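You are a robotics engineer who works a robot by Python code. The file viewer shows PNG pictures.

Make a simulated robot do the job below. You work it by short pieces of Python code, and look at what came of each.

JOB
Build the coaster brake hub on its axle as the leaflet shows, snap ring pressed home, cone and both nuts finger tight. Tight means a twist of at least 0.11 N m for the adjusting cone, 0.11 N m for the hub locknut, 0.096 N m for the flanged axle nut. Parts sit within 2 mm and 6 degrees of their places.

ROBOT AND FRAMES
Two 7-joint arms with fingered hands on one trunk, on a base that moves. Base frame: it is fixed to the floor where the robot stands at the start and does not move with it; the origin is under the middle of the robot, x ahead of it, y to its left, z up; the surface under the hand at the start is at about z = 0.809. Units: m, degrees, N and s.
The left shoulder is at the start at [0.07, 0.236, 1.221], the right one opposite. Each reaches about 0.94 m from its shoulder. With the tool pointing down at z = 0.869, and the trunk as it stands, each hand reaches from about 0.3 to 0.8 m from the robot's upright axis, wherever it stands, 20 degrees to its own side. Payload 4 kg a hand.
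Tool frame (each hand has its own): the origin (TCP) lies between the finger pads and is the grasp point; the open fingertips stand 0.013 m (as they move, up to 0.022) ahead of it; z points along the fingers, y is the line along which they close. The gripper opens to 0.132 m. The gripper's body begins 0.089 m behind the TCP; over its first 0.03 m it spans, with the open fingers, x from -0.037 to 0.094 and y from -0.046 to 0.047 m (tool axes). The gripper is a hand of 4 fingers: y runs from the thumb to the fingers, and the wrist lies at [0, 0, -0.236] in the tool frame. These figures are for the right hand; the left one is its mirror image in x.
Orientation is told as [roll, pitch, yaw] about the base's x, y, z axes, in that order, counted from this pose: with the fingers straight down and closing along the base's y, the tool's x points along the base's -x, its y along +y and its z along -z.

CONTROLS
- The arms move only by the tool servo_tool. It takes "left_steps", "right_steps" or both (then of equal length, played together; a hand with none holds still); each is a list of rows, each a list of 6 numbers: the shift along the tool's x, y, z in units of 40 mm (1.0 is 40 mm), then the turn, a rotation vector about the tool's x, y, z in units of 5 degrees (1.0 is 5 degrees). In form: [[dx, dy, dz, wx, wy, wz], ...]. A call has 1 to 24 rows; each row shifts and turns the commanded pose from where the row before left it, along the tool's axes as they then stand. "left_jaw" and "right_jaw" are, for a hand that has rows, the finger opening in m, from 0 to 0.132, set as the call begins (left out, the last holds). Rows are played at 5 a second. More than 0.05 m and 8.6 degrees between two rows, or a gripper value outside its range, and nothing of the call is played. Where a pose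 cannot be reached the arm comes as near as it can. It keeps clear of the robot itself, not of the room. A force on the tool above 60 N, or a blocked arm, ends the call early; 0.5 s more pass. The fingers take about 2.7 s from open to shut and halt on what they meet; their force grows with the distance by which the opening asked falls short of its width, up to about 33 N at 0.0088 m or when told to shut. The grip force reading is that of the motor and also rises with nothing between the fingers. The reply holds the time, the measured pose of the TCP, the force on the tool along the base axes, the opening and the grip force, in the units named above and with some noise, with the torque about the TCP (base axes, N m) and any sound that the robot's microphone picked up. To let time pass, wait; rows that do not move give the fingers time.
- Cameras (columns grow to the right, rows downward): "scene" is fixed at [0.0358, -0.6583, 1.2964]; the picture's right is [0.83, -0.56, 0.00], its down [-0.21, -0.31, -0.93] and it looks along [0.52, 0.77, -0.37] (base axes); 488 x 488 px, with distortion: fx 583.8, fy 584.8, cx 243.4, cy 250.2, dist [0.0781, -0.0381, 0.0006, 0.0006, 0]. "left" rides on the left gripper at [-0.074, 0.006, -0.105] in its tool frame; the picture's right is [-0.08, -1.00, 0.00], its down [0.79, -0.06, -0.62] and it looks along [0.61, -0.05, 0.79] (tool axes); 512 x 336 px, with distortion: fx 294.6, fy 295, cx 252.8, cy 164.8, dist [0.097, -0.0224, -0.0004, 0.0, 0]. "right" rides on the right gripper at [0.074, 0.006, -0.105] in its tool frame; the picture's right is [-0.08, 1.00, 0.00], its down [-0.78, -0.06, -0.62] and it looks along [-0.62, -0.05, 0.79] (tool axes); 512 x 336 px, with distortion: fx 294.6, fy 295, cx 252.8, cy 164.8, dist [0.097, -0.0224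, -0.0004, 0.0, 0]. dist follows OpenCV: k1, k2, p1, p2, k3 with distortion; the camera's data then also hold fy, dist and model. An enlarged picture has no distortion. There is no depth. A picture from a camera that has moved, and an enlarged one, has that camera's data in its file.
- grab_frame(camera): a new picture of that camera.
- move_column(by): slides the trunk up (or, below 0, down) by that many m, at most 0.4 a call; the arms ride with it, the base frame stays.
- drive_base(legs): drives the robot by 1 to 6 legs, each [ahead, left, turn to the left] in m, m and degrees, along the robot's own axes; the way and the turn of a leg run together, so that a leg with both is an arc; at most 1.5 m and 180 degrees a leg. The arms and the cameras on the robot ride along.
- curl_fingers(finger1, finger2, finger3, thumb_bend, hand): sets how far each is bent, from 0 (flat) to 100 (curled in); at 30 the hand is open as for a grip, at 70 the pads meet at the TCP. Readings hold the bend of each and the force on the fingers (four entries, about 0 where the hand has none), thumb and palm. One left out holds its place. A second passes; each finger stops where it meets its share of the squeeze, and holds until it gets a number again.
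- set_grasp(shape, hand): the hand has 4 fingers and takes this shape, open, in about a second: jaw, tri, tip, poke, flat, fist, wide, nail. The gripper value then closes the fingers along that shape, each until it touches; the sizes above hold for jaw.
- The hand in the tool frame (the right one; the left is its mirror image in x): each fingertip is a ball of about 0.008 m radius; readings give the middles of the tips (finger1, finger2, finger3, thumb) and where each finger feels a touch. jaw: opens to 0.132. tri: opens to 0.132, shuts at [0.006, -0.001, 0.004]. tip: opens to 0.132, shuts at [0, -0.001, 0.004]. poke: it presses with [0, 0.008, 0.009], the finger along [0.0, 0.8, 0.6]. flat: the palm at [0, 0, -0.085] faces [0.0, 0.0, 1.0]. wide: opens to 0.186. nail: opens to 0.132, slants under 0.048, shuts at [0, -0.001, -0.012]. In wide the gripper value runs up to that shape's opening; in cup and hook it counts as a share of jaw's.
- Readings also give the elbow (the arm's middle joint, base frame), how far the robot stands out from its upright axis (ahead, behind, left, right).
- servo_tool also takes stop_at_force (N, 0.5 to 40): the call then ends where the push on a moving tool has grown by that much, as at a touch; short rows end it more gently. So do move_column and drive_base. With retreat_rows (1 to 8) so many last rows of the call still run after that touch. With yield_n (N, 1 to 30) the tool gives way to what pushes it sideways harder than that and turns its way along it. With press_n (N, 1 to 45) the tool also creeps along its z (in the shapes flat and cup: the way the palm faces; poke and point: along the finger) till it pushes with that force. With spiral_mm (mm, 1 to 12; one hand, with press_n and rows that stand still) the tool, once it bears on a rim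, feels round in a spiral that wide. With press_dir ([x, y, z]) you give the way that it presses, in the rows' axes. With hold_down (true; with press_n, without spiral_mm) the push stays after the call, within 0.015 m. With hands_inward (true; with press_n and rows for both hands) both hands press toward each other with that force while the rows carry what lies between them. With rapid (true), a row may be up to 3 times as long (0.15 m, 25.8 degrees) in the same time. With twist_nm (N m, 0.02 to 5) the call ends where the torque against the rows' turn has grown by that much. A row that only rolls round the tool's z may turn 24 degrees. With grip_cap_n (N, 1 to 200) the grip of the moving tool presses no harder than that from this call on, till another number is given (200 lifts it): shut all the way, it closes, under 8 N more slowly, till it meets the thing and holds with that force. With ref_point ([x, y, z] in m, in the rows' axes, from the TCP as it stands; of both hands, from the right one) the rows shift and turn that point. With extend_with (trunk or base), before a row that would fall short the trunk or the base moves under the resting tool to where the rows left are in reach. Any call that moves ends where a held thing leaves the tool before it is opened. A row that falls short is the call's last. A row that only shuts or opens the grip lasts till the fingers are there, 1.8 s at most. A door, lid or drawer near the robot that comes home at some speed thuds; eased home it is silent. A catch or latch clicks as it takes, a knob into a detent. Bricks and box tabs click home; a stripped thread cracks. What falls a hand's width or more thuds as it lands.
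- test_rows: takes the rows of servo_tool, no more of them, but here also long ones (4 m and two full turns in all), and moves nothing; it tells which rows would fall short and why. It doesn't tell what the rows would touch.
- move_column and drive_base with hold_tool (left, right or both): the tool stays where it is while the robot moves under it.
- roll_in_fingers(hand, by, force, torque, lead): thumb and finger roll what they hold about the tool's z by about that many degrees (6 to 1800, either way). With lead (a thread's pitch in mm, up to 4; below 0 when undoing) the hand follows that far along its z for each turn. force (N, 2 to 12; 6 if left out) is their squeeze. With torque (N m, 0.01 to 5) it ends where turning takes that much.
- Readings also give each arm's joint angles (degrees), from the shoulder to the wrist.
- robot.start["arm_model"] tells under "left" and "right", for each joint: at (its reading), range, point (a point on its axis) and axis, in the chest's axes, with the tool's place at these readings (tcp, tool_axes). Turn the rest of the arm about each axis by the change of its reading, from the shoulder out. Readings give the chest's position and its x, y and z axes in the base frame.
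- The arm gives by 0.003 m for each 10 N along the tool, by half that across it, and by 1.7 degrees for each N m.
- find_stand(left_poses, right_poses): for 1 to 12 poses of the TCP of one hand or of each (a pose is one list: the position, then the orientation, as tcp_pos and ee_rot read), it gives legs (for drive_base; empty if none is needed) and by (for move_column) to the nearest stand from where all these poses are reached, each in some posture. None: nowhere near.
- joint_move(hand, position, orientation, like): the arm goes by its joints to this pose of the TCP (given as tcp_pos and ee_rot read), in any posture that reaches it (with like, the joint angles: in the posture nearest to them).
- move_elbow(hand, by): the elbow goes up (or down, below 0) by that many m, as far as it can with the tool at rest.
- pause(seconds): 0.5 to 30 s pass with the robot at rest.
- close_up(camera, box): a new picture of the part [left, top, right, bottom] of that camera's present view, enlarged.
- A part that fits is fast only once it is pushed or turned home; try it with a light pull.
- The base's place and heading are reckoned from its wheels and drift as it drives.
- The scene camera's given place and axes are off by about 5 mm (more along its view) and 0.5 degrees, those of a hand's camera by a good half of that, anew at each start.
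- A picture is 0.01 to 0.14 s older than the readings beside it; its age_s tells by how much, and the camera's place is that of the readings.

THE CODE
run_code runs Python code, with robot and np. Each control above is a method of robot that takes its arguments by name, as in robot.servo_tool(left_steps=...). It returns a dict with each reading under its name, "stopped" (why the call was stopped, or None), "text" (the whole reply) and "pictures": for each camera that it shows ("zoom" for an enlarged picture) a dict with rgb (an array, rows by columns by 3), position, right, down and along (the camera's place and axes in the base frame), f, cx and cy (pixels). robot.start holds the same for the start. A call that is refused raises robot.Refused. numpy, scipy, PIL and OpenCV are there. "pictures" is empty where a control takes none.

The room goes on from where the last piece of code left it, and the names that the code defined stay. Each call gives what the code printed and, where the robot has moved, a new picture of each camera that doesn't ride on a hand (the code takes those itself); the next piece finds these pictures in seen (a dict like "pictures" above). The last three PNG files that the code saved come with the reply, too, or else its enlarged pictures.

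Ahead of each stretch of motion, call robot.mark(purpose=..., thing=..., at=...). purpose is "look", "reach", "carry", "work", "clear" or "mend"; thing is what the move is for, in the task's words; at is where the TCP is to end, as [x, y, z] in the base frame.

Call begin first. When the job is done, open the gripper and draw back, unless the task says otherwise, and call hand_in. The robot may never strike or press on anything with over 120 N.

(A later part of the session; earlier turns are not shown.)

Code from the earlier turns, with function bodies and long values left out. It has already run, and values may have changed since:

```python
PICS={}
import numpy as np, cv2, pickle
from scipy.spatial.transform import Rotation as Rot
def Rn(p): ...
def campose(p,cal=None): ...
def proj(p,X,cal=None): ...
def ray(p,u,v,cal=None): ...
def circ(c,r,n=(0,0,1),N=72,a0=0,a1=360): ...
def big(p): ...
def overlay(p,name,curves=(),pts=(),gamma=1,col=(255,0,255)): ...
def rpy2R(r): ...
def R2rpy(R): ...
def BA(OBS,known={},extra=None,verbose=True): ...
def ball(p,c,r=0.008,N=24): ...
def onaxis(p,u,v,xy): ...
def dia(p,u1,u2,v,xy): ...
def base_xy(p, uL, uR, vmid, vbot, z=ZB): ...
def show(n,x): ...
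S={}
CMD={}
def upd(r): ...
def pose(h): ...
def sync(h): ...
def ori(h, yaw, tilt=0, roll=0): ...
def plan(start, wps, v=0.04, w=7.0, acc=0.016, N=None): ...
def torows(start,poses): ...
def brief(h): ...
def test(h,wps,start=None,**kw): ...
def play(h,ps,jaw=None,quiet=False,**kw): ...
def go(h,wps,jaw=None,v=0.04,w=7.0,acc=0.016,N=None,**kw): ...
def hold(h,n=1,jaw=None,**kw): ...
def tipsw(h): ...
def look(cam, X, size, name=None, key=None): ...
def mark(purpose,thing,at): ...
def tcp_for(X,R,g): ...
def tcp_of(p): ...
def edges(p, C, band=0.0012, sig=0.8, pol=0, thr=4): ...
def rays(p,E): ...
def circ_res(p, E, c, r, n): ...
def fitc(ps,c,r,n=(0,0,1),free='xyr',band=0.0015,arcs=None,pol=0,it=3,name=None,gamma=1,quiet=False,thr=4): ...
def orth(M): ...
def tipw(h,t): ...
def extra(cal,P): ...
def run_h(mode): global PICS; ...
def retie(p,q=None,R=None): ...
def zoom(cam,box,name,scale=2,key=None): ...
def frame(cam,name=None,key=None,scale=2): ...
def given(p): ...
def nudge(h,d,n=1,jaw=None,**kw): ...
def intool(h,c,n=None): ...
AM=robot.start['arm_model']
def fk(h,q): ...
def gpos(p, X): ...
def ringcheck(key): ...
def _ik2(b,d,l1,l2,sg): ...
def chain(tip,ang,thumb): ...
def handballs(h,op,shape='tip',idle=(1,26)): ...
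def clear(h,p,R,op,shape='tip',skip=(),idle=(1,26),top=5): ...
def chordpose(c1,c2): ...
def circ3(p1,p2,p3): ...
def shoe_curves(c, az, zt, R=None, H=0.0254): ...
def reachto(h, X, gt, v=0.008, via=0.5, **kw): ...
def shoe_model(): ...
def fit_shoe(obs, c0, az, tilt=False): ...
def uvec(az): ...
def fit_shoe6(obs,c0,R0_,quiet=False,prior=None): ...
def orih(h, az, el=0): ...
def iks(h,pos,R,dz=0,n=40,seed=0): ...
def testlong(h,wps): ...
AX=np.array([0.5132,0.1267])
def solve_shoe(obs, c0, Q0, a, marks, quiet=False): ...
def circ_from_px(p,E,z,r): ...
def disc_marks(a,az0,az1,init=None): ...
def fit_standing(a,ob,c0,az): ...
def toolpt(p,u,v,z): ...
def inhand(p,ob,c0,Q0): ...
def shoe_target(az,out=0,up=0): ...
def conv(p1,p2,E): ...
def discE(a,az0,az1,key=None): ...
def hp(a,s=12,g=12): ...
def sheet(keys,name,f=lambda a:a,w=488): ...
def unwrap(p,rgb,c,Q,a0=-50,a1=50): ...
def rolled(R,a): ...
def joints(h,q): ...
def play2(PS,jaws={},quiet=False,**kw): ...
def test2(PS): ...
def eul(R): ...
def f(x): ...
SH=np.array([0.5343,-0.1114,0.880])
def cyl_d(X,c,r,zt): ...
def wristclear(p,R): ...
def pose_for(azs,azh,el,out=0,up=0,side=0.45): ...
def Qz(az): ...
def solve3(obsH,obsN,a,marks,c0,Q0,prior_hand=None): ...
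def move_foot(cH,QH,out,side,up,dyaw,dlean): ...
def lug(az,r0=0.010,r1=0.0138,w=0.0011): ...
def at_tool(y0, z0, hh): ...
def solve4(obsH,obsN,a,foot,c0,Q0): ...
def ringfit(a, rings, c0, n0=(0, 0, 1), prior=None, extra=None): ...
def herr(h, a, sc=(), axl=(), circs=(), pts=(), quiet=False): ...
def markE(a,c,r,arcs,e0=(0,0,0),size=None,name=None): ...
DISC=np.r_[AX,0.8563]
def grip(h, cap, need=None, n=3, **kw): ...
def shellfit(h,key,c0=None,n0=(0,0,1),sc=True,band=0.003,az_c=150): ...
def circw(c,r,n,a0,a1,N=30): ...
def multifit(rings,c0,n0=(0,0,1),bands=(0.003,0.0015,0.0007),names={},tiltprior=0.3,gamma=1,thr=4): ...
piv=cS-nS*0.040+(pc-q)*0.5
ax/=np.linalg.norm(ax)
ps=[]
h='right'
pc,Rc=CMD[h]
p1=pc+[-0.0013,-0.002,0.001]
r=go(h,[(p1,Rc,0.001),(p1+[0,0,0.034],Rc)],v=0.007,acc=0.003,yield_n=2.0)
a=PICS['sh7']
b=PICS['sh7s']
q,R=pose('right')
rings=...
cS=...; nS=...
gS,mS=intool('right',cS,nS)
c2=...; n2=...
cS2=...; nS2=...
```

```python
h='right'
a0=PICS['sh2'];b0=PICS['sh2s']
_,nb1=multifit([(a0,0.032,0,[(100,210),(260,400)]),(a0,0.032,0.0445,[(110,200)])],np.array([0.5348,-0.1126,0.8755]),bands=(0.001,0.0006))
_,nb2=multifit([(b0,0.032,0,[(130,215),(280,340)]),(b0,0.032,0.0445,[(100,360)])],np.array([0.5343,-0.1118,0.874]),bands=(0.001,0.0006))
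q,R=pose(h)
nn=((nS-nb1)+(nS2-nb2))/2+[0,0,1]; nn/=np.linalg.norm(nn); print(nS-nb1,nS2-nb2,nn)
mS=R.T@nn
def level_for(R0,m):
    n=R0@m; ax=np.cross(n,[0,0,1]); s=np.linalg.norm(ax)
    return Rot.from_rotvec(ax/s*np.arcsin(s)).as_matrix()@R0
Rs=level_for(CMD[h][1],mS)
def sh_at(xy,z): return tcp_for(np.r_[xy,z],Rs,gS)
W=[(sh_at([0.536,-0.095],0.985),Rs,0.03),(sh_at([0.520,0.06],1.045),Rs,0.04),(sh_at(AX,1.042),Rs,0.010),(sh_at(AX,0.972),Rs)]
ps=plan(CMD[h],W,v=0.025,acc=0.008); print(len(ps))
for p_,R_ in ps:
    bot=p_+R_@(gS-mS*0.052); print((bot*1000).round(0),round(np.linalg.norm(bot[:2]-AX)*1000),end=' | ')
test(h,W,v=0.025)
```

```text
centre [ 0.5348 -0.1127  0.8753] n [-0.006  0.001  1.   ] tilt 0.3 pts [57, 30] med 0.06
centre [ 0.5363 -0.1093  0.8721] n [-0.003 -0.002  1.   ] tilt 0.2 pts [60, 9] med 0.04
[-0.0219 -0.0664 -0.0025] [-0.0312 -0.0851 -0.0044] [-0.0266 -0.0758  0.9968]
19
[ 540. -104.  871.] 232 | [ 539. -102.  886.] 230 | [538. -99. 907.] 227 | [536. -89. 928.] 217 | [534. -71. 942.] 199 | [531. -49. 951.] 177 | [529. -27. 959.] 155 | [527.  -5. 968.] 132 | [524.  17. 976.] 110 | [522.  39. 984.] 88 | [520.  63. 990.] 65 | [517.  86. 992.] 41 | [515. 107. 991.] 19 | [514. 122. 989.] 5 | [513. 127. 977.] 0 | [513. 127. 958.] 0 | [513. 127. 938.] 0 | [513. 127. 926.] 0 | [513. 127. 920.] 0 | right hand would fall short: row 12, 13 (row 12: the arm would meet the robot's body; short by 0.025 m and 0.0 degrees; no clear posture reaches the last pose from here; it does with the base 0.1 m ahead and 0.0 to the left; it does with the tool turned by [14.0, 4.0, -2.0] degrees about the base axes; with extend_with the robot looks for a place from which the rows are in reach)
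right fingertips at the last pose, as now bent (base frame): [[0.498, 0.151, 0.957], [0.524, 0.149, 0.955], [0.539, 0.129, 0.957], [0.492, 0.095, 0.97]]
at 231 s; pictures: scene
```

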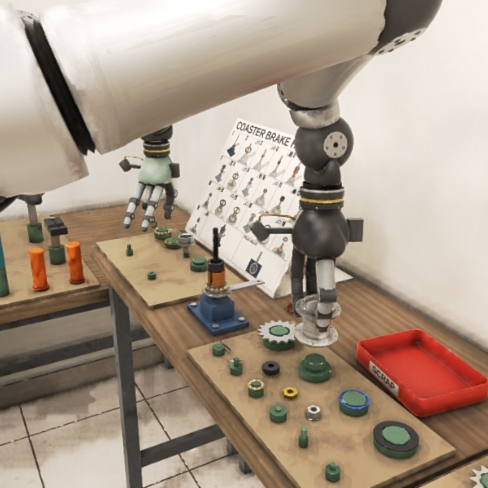

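```python
import inspect
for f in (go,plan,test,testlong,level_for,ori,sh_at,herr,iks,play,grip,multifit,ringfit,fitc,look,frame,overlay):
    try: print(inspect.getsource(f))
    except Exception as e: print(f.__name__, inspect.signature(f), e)
print(CMD['right'], gS, mS, eul(Rs))
print(S.keys())
```

```text
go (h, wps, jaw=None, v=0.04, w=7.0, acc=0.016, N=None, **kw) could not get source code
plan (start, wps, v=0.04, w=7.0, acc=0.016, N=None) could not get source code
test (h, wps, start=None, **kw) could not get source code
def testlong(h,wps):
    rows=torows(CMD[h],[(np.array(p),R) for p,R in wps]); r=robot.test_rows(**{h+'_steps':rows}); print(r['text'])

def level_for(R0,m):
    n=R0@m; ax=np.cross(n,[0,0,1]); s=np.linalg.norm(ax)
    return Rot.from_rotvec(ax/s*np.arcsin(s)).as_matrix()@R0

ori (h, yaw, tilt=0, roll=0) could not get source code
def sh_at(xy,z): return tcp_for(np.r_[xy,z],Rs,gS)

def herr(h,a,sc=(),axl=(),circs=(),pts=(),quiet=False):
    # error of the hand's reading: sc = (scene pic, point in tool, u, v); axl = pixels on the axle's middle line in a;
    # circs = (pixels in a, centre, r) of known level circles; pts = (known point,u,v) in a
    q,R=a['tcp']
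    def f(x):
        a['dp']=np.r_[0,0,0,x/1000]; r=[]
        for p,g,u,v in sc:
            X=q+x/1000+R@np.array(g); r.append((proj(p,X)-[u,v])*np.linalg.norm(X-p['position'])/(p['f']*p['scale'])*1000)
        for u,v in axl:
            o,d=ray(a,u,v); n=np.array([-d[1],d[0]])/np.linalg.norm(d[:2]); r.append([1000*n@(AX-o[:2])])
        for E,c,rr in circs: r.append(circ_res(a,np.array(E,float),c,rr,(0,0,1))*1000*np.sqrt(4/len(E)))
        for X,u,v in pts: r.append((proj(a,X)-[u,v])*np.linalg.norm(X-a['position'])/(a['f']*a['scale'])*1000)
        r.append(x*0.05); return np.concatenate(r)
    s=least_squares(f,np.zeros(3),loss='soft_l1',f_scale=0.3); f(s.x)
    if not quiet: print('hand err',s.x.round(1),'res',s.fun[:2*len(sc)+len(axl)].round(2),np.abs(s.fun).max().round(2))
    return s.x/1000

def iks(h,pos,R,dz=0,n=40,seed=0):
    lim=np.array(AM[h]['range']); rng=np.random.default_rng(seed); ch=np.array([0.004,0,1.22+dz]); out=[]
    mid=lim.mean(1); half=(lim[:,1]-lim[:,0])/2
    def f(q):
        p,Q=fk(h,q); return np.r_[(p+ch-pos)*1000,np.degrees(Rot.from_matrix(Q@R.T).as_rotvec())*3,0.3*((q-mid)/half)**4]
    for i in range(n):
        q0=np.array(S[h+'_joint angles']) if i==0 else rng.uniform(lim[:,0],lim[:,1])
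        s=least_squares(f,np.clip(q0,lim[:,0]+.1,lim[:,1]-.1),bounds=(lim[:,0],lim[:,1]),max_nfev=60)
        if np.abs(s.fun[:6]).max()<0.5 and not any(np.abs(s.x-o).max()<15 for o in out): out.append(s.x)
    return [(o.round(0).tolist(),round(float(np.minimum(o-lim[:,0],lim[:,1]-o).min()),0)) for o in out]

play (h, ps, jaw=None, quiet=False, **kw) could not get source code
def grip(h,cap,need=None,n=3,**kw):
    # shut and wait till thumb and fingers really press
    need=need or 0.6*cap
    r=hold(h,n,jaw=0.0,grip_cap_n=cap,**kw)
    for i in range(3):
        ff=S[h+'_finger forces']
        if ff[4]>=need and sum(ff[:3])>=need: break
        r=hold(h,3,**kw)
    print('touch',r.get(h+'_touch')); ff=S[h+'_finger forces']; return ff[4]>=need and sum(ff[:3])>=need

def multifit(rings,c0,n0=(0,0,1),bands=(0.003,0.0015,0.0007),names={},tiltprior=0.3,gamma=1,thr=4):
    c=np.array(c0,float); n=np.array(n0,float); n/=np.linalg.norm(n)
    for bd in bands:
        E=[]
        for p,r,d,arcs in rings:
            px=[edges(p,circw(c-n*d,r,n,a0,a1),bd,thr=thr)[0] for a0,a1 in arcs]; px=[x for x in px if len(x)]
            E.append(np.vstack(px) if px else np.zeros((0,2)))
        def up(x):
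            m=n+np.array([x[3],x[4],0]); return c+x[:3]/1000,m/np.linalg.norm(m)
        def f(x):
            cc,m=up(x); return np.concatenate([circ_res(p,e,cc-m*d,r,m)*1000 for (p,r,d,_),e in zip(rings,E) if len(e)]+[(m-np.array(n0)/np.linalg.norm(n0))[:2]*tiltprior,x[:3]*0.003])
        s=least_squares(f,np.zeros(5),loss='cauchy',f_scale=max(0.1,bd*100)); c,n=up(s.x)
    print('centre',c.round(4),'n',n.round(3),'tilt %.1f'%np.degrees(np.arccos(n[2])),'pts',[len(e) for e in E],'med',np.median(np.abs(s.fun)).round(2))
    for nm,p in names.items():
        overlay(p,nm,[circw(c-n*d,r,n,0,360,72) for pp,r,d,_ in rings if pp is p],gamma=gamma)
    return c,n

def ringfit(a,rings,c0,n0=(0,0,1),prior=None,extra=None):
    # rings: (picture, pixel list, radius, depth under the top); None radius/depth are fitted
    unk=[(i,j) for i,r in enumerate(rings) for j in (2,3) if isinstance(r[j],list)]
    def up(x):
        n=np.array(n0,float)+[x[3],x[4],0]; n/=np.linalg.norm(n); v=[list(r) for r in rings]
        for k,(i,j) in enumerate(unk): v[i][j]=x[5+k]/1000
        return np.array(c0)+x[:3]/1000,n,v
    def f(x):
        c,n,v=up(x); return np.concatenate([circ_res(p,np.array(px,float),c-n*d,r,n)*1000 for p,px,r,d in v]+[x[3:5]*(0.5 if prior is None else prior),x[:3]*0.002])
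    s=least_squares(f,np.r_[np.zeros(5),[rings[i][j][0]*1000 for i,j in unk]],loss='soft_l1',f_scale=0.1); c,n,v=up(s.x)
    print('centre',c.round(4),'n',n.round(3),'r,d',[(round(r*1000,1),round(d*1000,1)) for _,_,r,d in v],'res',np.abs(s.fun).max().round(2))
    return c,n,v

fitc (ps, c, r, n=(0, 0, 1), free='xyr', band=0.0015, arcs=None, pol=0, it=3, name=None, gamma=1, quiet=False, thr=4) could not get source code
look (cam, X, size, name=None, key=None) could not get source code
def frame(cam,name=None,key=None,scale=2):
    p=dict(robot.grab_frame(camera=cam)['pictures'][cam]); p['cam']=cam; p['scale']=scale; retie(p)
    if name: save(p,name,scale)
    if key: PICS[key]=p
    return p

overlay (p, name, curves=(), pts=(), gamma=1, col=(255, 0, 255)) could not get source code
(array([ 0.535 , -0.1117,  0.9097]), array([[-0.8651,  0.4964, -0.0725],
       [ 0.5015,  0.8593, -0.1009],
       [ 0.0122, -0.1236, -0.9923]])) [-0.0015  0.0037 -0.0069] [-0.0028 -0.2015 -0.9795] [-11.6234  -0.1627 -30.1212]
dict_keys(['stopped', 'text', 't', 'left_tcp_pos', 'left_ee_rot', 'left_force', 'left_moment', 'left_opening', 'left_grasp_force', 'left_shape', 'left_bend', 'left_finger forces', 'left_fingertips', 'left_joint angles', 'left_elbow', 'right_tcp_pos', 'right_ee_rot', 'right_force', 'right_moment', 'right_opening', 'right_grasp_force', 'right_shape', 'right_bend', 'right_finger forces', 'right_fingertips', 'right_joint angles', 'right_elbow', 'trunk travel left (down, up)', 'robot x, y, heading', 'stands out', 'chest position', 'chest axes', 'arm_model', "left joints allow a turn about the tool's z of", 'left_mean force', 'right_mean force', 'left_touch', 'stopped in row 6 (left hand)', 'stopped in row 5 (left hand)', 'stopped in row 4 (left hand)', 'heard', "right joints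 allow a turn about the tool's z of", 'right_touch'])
at 231 s; pictures: none, as the robot has not moved
```

```python
Rs0=Rs.copy()
print(S['right_joint angles'],S['right_elbow'],S['trunk travel left (down, up)'],AM['right']['range'])
def Rz(d): return Rot.from_euler('z',d,degrees=True).as_matrix()
for dy in (60,30,0,-30,-60,-90,-120,-150):
    R=Rz(dy)@Rs0
    print('yaw',-30+dy)
    for z in (1.035,0.91):
        p=tcp_for(np.r_[AX,z],R,gS)
        print('  ',z,iks('right',p,R,n=8))
```

```text
[108.8, 16.0, -118.8, 91.8, -73.0, 19.4, 102.8] [0.3991, -0.3068, 1.3197] [-0.703, 0.237] [[-66.0, 170.0], [-23.0, 147.0], [-147.0, 147.0], [2.0, 144.0], [-84.0, 84.0], [-115.0, 115.0], [-172.0, 172.0]]
yaw 30
   1.035 [([125.0, -23.0, -119.0, 68.0, -74.0, 40.0, 55.0], 0.0)]
   0.91 [([108.0, -23.0, -119.0, 66.0, -74.0, 23.0, 57.0], 0.0)]
yaw 0
   1.035 []
   0.91 []
yaw -30
   1.035 []
   0.91 []
yaw -60
   1.035 []
   0.91 []
yaw -90
   1.035 [([120.0, -21.0, -123.0, 57.0, -72.0, 59.0, 165.0], 2.0), ([131.0, -21.0, -140.0, 70.0, -25.0, 67.0, -160.0], 2.0)]
   0.91 [([103.0, -20.0, -119.0, 54.0, -73.0, 40.0, 164.0], 3.0), ([115.0, -23.0, -140.0, 67.0, -36.0, 54.0, -168.0], 0.0)]
yaw -120
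   1.035 [([120.0, -13.0, -118.0, 67.0, -64.0, 51.0, -156.0], 10.0)]
   0.91 [([104.0, -12.0, -116.0, 65.0, -64.0, 36.0, -159.0], 11.0)]
yaw -150
   1.035 [([119.0, -6.0, -113.0, 75.0, -60.0, 42.0, -122.0], 17.0)]
   0.91 [([99.0, -5.0, -107.0, 72.0, -67.0, 22.0, -129.0], 17.0)]
yaw -180
   1.035 [([114.0, -2.0, -103.0, 80.0, -68.0, 28.0, -93.0], 16.0)]
   0.91 [([102.0, -3.0, -109.0, 80.0, -60.0, 16.0, -93.0], 20.0)]
at 231 s; pictures: none, as the robot has not moved
```

```python
frame('scene','s.png','s_sh0'); frame('right','r.png','r_sh0')
```

```text
at 231 s; pictures: s.png, r.png
```

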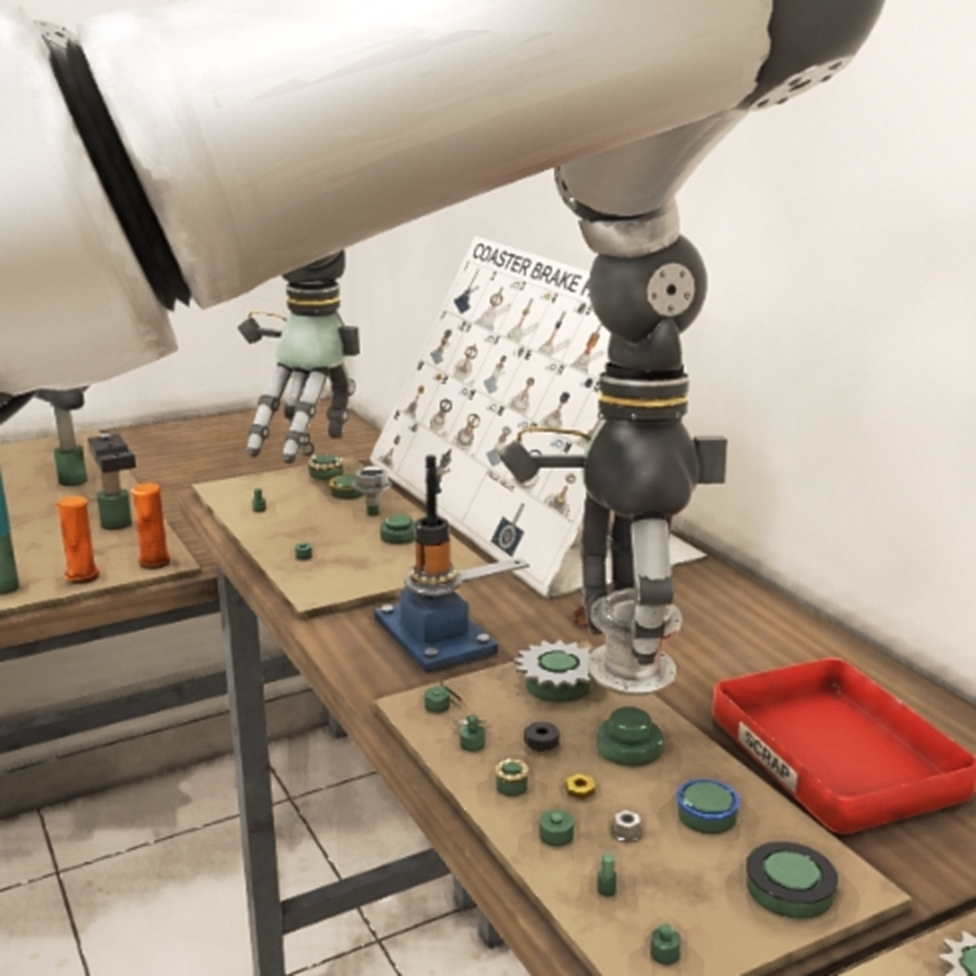

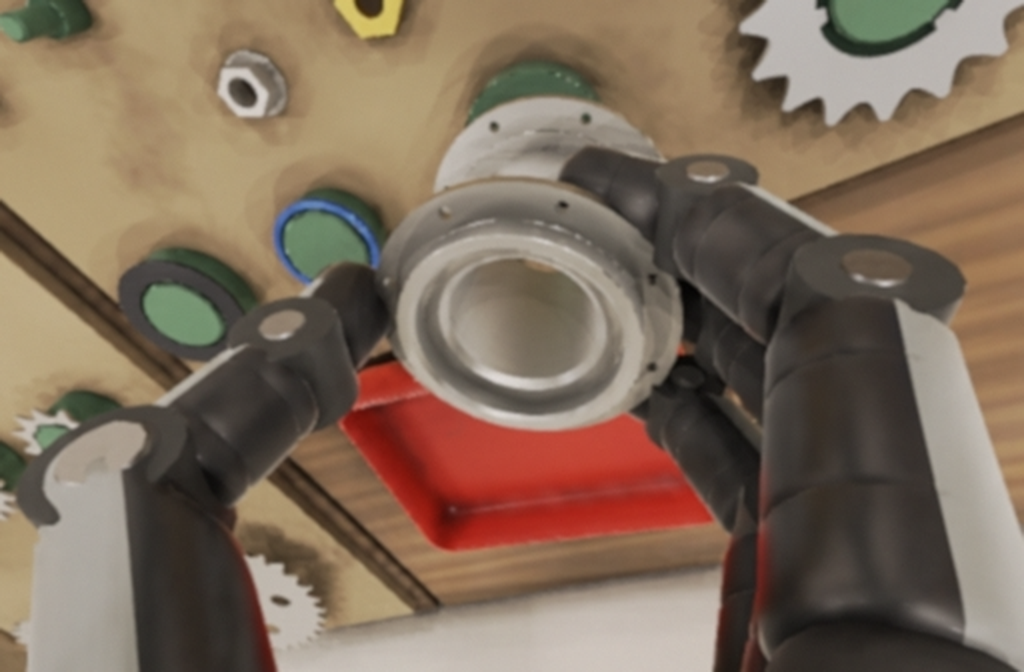

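```python
for yaw in (-60,0,60,120,180,240):
    print(yaw,[iks('right',np.r_[AX,z],ori('right',yaw),n=6) for z in (0.92,0.99)])
for dz in (-0.1,0.1,0.2):
    R=Rz(-60)@Rs0; print('dz',dz,[iks('right',tcp_for(np.r_[AX,z],R,gS),R,dz=dz,n=4) for z in (1.035,0.91)])
for dy in (-50,-60,-65):
    R=Rz(dy)@Rs0; T=lambda xy,z:tcp_for(np.r_[xy,z],R,gS)
    print(dy); testlong('right',[(tcp_for(np.r_[0.53,-0.07,1.0],Rz(dy/3)@Rs0,gS),Rz(dy/3)@Rs0),(T(AX-[0,0.06],1.035),R),(T(AX,1.035),R),(T(AX,0.97),R),(T(AX,0.908),R)])
```

```text
-60 [[([106.0, -13.0, -113.0, 71.0, -70.0, 24.0, 145.0], 10.0)], [([117.0, -14.0, -114.0, 72.0, -68.0, 34.0, 147.0], 9.0)]]
0 [[([108.0, -14.0, -115.0, 71.0, -67.0, 26.0, 87.0], 9.0)], [([118.0, -14.0, -116.0, 73.0, -66.0, 36.0, 88.0], 9.0)]]
60 [[([108.0, -14.0, -115.0, 71.0, -68.0, 26.0, 26.0], 9.0)], [([119.0, -14.0, -117.0, 73.0, -64.0, 36.0, 29.0], 9.0)]]
120 [[([109.0, -14.0, -117.0, 72.0, -65.0, 27.0, -32.0], 9.0)], [([119.0, -14.0, -117.0, 73.0, -64.0, 36.0, -31.0], 9.0)]]
180 [[], [([119.0, -14.0, -117.0, 74.0, -64.0, 37.0, -91.0], 9.0)]]
240 [[], []]
dz -0.1 [[], [([116.0, -20.0, -122.0, 57.0, -72.0, 54.0, 165.0], 3.0)]]
dz 0.1 [[([106.0, -20.0, -119.0, 55.0, -73.0, 43.0, 165.0], 3.0)], [([89.0, -23.0, -123.0, 43.0, -71.0, 33.0, 159.0], 0.0)]]
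dz 0.2 [[([91.0, -22.0, -118.0, 45.0, -74.0, 32.0, 158.0], 1.0)], []]
-50
right hand would fall short: row 3 (row 3: the arm would meet the robot's body; short by 0.01 m and 0.0 degrees; another posture of the arm reaches the last pose; with extend_with the robot looks for a place from which the rows are in reach)
right fingertips at the last pose, as now bent (base frame): [[0.522, 0.153, 0.893], [0.538, 0.132, 0.891], [0.532, 0.108, 0.893], [0.475, 0.122, 0.906]]
-60
every row is in reach
right fingertips at the last pose, as now bent (base frame): [[0.527, 0.151, 0.893], [0.538, 0.128, 0.891], [0.528, 0.105, 0.893], [0.475, 0.128, 0.906]]
-65
every row is in reach
right fingertips at the last pose, as now bent (base frame): [[0.529, 0.15, 0.893], [0.538, 0.126, 0.891], [0.526, 0.104, 0.893], [0.475, 0.131, 0.906]]
at 231 s; pictures: scene
```

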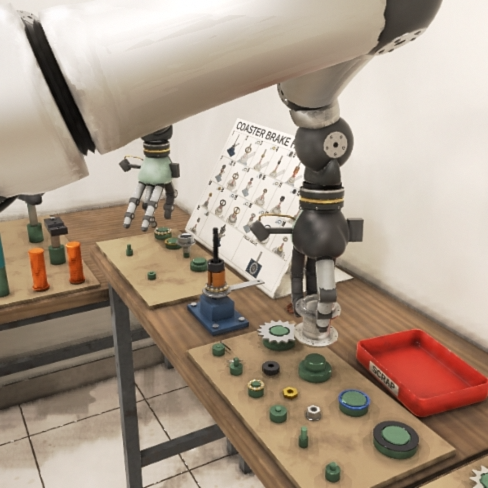

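```python
Rs=Rz(-62)@Rs0
Ra=Rz(-12)@Rs0; Rb=Rz(-55)@Rs0
W=[(tcp_for(np.r_[0.532,-0.085,0.975],Ra,gS),Ra,0.05),(tcp_for(np.r_[0.518,0.05,1.038],Rb,gS),Rb,0.04),(sh_at(AX,1.04),Rs,0.012),(sh_at(AX,0.972),Rs)]
print(test('right',W))
ps=plan(CMD['right'],W)
for p,R in ps: print((p+R@gS).round(3),eul(R).round(0))
```

```text
every row is in reach
right fingertips at the last pose, as now bent (base frame): [[0.527, 0.151, 0.957], [0.538, 0.127, 0.955], [0.527, 0.104, 0.957], [0.475, 0.129, 0.97]]
{'stopped': None, 'text': 'every row is in reach\nright fingertips at the last pose, as now bent (base frame): [[0.527, 0.151, 0.957], [0.538, 0.127, 0.955], [0.527, 0.104, 0.957], [0.475, 0.129, 0.97]]', 'every row is in reach': '', 'right fingertips at the last pose, as now bent (base frame)': [[0.527, 0.151, 0.957], [0.538, 0.127, 0.955], [0.527, 0.104, 0.957], [0.475, 0.129, 0.97]], 'pictures': {}}
[ 0.538 -0.105  0.926] [ -8.   1. -32.]
[ 0.535 -0.096  0.948] [-10.   0. -37.]
[ 0.532 -0.08   0.972] [-11.  -0. -43.]
[ 0.53  -0.059  0.987] [-12.  -0. -50.]
[ 0.527 -0.038  0.997] [-12.  -0. -57.]
[ 0.525 -0.016  1.007] [-12.  -0. -64.]
[0.523 0.006 1.018] [-12.  -0. -71.]
[0.52  0.028 1.028] [-12.  -0. -78.]
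[0.518 0.057 1.036] [-12.  -0. -85.]
[0.515 0.093 1.039] [-12.  -0. -89.]
[0.514 0.116 1.04 ] [-12.  -0. -91.]
[0.513 0.127 1.03 ] [-12.  -0. -92.]
[0.513 0.127 1.008] [-12.  -0. -92.]
[0.513 0.127 0.982] [-12.  -0. -92.]
[0.513 0.127 0.972] [-12.  -0. -92.]
at 231 s; pictures: scene
```

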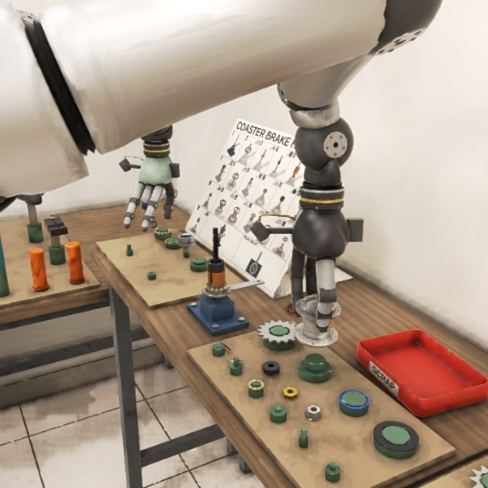

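```python
mark('carry','hub shell',sh_at(AX,0.910))
W=W[:2]+[(sh_at(AX,1.04),Rs,0.01),(sh_at(AX,1.03),Rs)]
go('right',W)
print(S['right_finger forces'],S['right_force'],S['right_fingertips'])
frame('right','r.png','r_sh1'); look('scene',np.r_[AX,0.99],0.14,'z.png','z_sh1')
```

```text
t=234.4 right pos [0.5064, 0.1275, 1.026] rot [-11.5, -0.3, -91.9] F [-0.4, -0.6, -2.8] M [-0.02, 0.03, 0.02] open 0.0422 grip 14.1 ff [3.7, 5.3, 4.7, 0.0, 11.7, 0.1] stopped None
   tips [[0.023, 0.02, 0.0056], [0.0001, 0.0316, 0.0047], [-0.0232, 0.0223, 0.0052], [0.0006, -0.033, 0.0031]] bend [63.0, 55.0, 62.0, 55.0] q [118.5, -18.2, -118.2, 58.9, -75.2, 53.1, 166.3]
   meas-cmd mm [-1.9 -0.9  2. ] deg [-0.14 -0.12  0.22]
    ["right joints allow a turn about the tool's z of: [10.0, -80.0]"]
[3.7, 5.3, 4.7, 0.0, 11.7, 0.1] [-0.4, -0.6, -2.8] [[0.023, 0.02, 0.0056], [0.0001, 0.0316, 0.0047], [-0.0232, 0.0223, 0.0052], [0.0006, -0.033, 0.0031]]
at 234 s; pictures: scene, r.png, z.png
```

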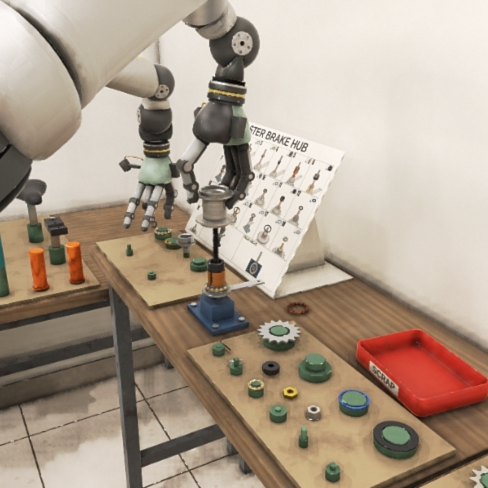

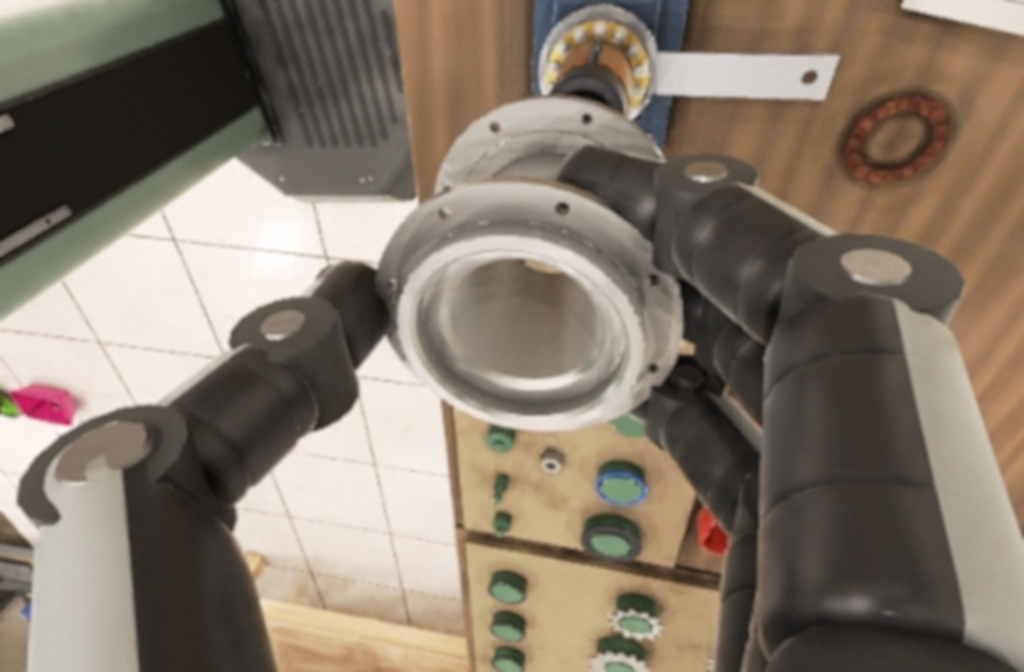

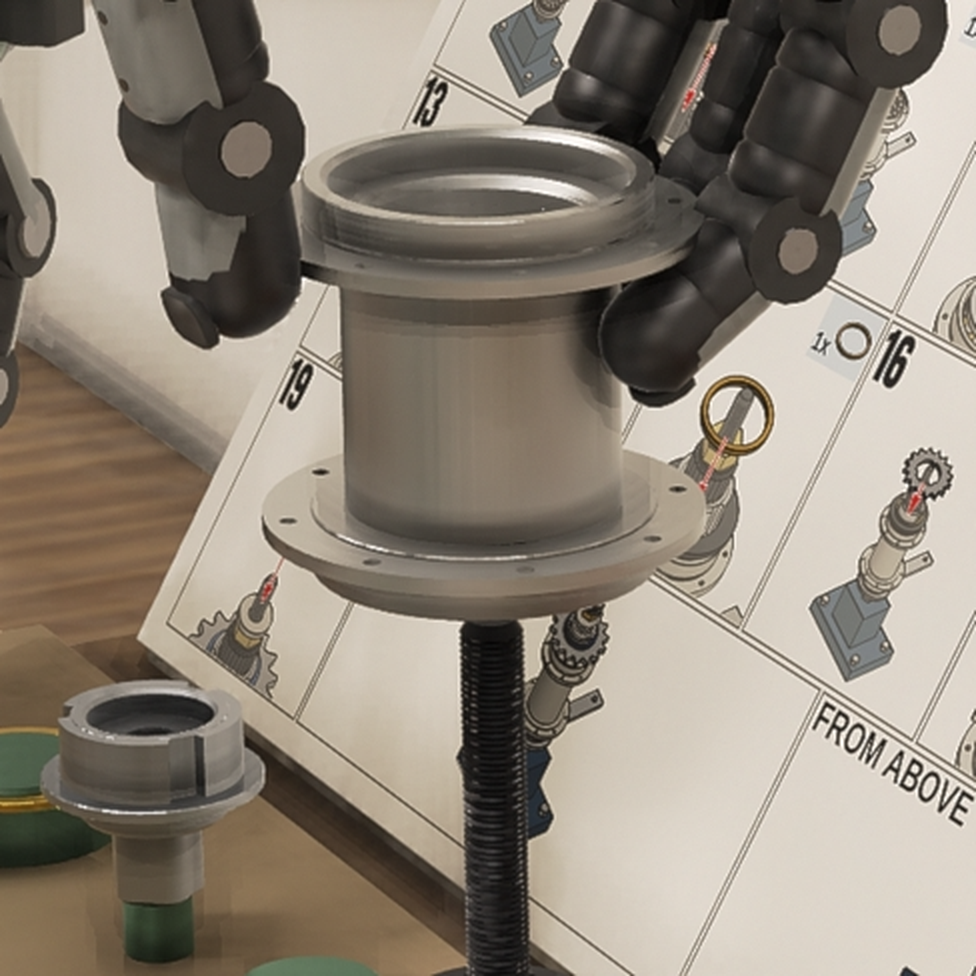

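```python
a=PICS['r_sh1']; z=PICS['z_sh1']
q,R=a['tcp']; c=q+R@gS; n=R@mS; print(c,n)
def shell_curves(c,n): return [circw(c,0.032,n,0,360,72),circw(c+n*0.006,0.0249,n,0,360,72),circw(c-n*0.0445,0.032,n,0,360,72),circw(c-n*0.052,0.0249,n,0,360,72)]
overlay(a,'o1.png',shell_curves(c,n)+[circw(DISC if len(np.atleast_1d(DISC))==3 else np.r_[AX,0.8563],0.0248,(0,0,1),0,360,72),circw(np.r_[AX,0.9098],0.01485,(0,0,1),0,360,72)])
overlay(z,'o2.png',shell_curves(c,n)+[circw(np.r_[AX,0.968],0.0047,(0,0,1),0,360,36)])
```

```text
[0.5113 0.1258 1.032 ] [-0.0021  0.0025  1.    ]
at 234 s; pictures: o1.png, o2.png
```

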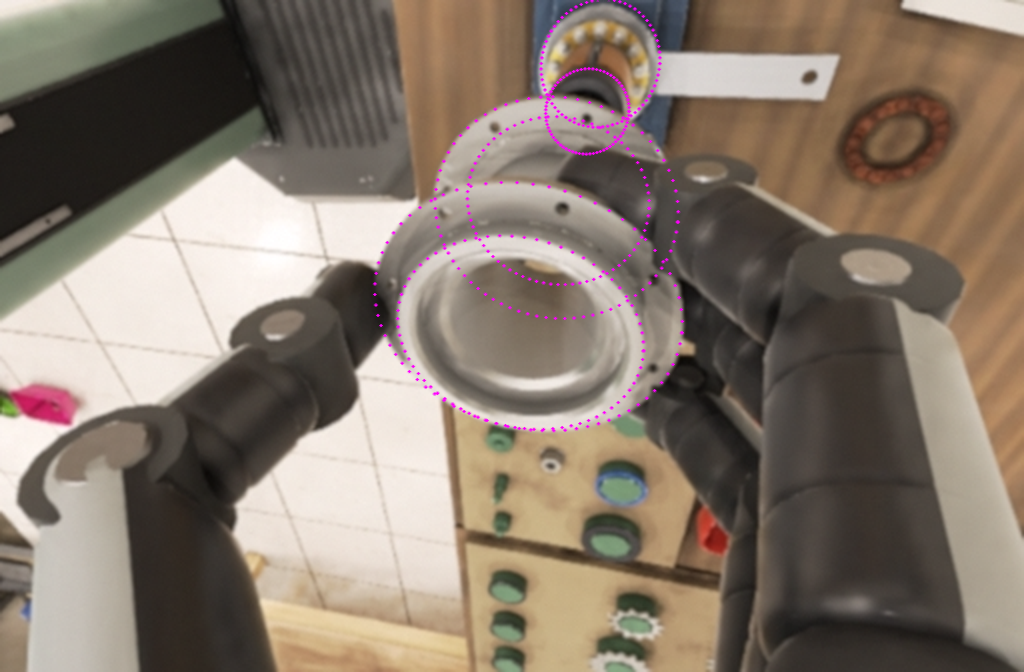

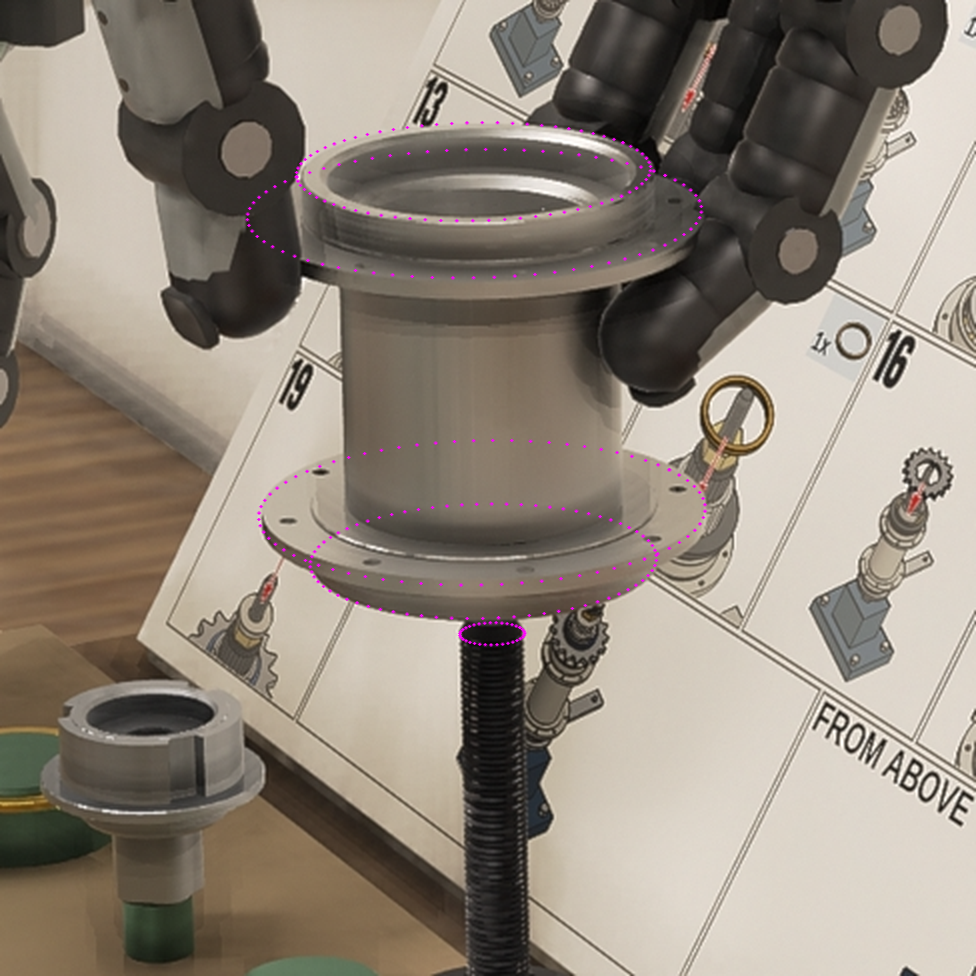

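```python
off=np.array([0.0014,0.0005,0])
go('right',[(sh_at(AX,0.9645)+off,Rs)],v=0.025)
print(S['right_finger forces'],S['right_force'])
a=look('right',S['right_tcp_pos']+np.array([0.004,0,-0.005]),0.10,'r.png','r_sh2'); z=look('scene',np.r_[AX,0.925],0.14,'z.png','z_sh2')
```

```text
t=235.9 right pos [0.5089, 0.1285, 0.9598] rot [-11.5, -0.2, -91.9] F [-0.2, -1.2, -2.2] M [-0.01, -0.01, 0.0] open 0.0422 grip 13.9 ff [3.6, 5.5, 4.8, 0.1, 11.6, 0.0] stopped None
   tips [[0.023, 0.02, 0.0056], [0.0001, 0.0316, 0.0047], [-0.0232, 0.0223, 0.0052], [0.0006, -0.033, 0.0031]] bend [63.0, 55.0, 62.0, 55.0] q [111.1, -17.6, -118.7, 60.3, -71.0, 45.7, 169.6]
   meas-cmd mm [-0.8 -0.4  1.3] deg [-0.04 -0.12  0.22]
    ["right joints allow a turn about the tool's z of: [10.0, -90.0]"]
[3.6, 5.5, 4.8, 0.1, 11.6, 0.0] [-0.2, -1.2, -2.2]
at 236 s; pictures: scene, r.png, z.png
```

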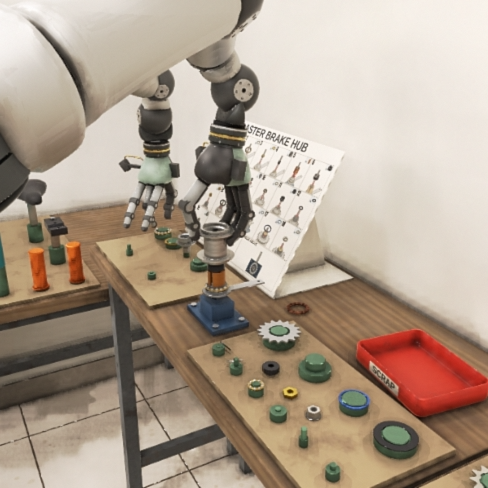

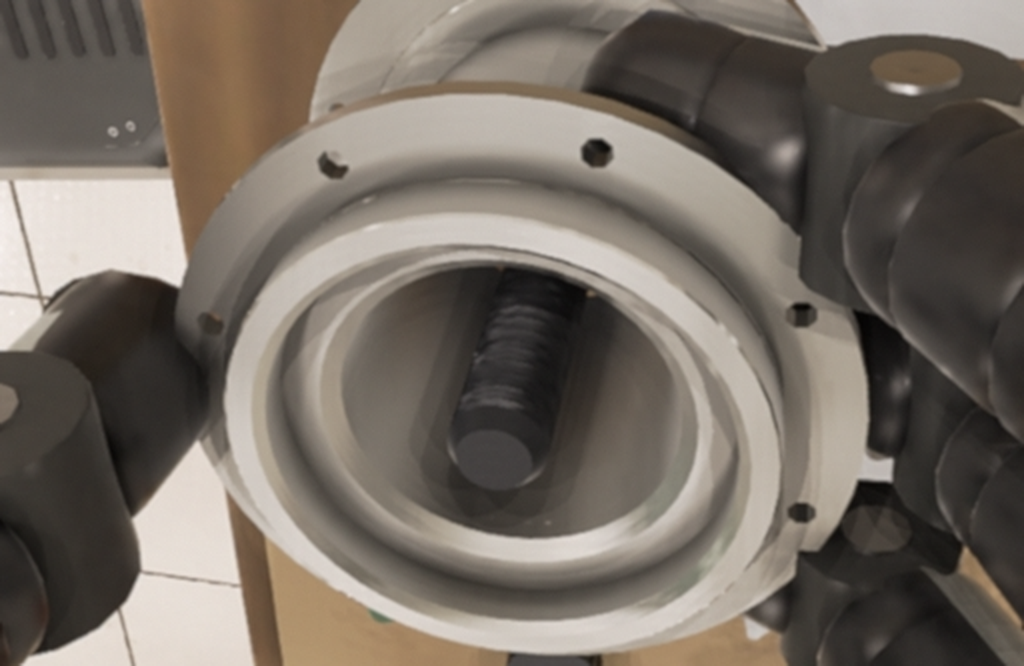

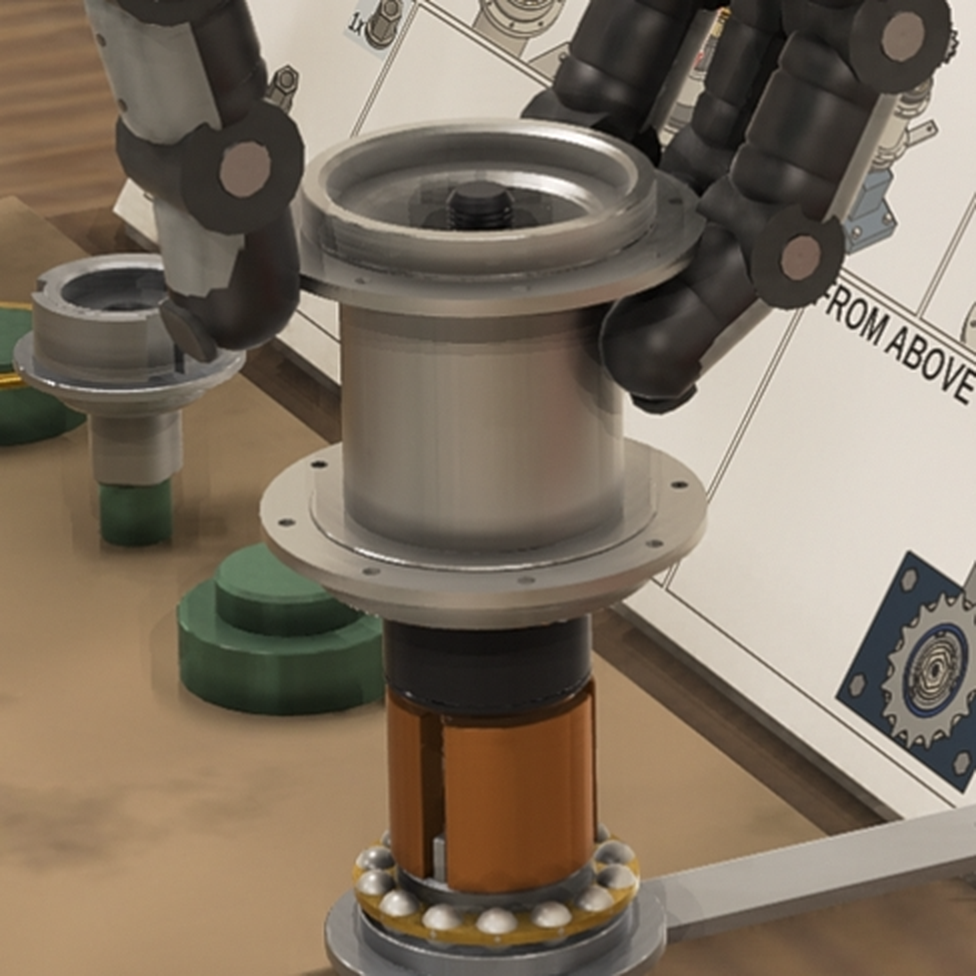

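```python
a=PICS['r_sh2']; z=PICS['z_sh2']
q,R=a['tcp']; c=q+R@gS; n=R@mS; print(c,n)
overlay(a,'o1.png',shell_curves(c,n)+[circw(np.r_[AX,0.9702],0.0035,(0,0,1),0,360,24)],pts=[np.r_[AX,zz] for zz in (0.97,0.96,0.95,0.94)])
overlay(z,'o2.png',shell_curves(c,n)+[circw(np.r_[AX,0.9702],0.0035,(0,0,1),0,360,24)])
```

```text
[0.5138 0.1268 0.9658] [-0.0021  0.0007  1.    ]
at 236 s; pictures: o1.png, o2.png
```

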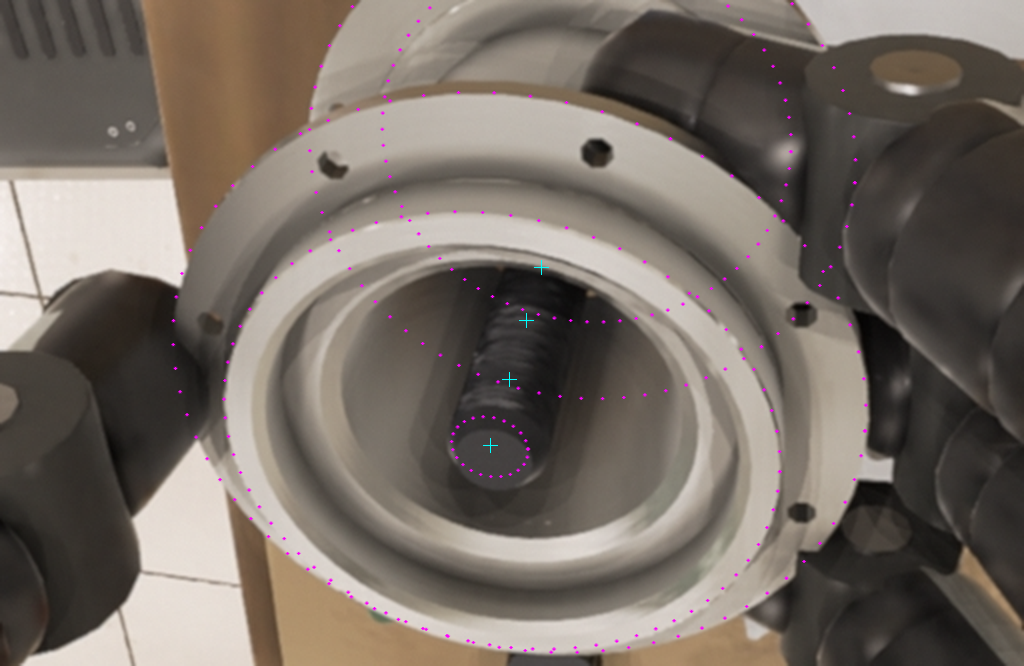

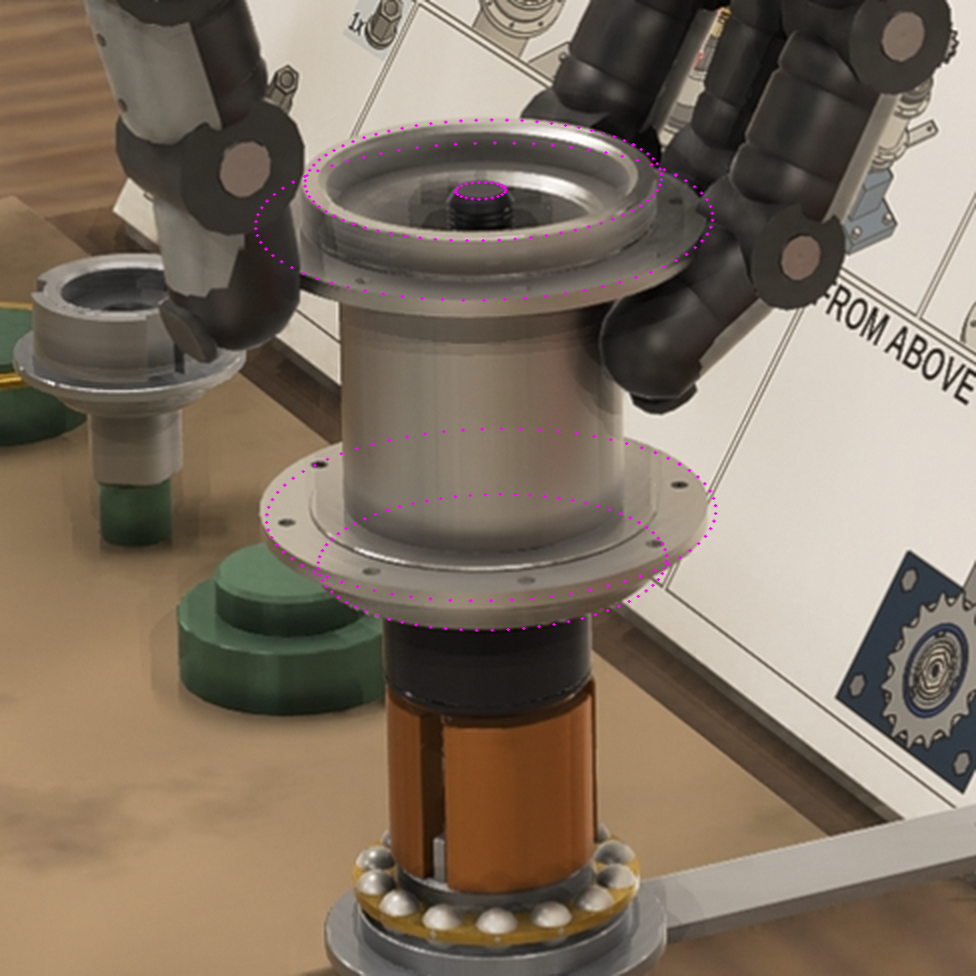

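```python
e=herr('right',a,sc=[(z,gS+0.006*mS,479,181),(z,gS-0.0445*mS,484,516)],pts=[(np.r_[AX,0.9702],494,458)])
print('top',(c+e-np.r_[AX,0])*1000,'bottom',(c+e-n*0.046-np.r_[AX,0])*1000)
```

```text
hand err [-0.5  0.7 -0.7] res [-0.22  0.14  0.21 -0.13] 0.22
top [  0.1045   0.8379 965.1397] bottom [  0.2026   0.8047 919.1399]
at 236 s; pictures: none, as the robot has not moved
```

```python
off=off+np.array([-0.0002,-0.0008,0])
W=[(sh_at(AX,0.961)+off,Rs),(sh_at(AX,0.906)+off,Rs)]
go('right',W,v=0.004,stop_at_force=2.0)
print(S['right_finger forces'],S['right_force'])
a=look('right',S['right_tcp_pos']+np.array([0.004,0,-0.005]),0.10,'r.png','r_sh3'); z=look('scene',np.r_[AX,0.90],0.14,'z.png','z_sh3')
```

```text
t=239.4 right pos [0.509, 0.1273, 0.9078] rot [-11.5, -0.3, -91.9] F [-0.3, 0.0, -3.0] M [-0.02, 0.04, 0.02] open 0.0411 grip 14.4 ff [3.2, 4.8, 5.9, 0.1, 10.5, 0.0] stopped stopped in row 15 (right hand): the force on the tool changed by as much as was asked; the commanded pose now lies on the row's line, as far along as the tool got
   tips [[0.0228, 0.0186, 0.0045], [0.0001, 0.0316, 0.0047], [-0.0232, 0.0223, 0.0052], [0.0002, -0.032, 0.0026]] bend [64.0, 55.0, 62.0, 55.0] q [105.0, -17.8, -119.9, 59.2, -68.8, 40.7, 169.9]
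   meas-cmd mm [0. 0. 0.] deg [0. 0. 0.]
    ["right joints allow a turn about the tool's z of: [10.0, -100.0]", "stopped in row 15 (right hand): the force on the tool changed by as much as was asked; the commanded pose now lies on the row's line, as far along as the tool got"]
[3.2, 4.8, 5.9, 0.1, 10.5, 0.0] [-0.3, 0.0, -3.0]
at 239 s; pictures: scene, r.png, z.png
```

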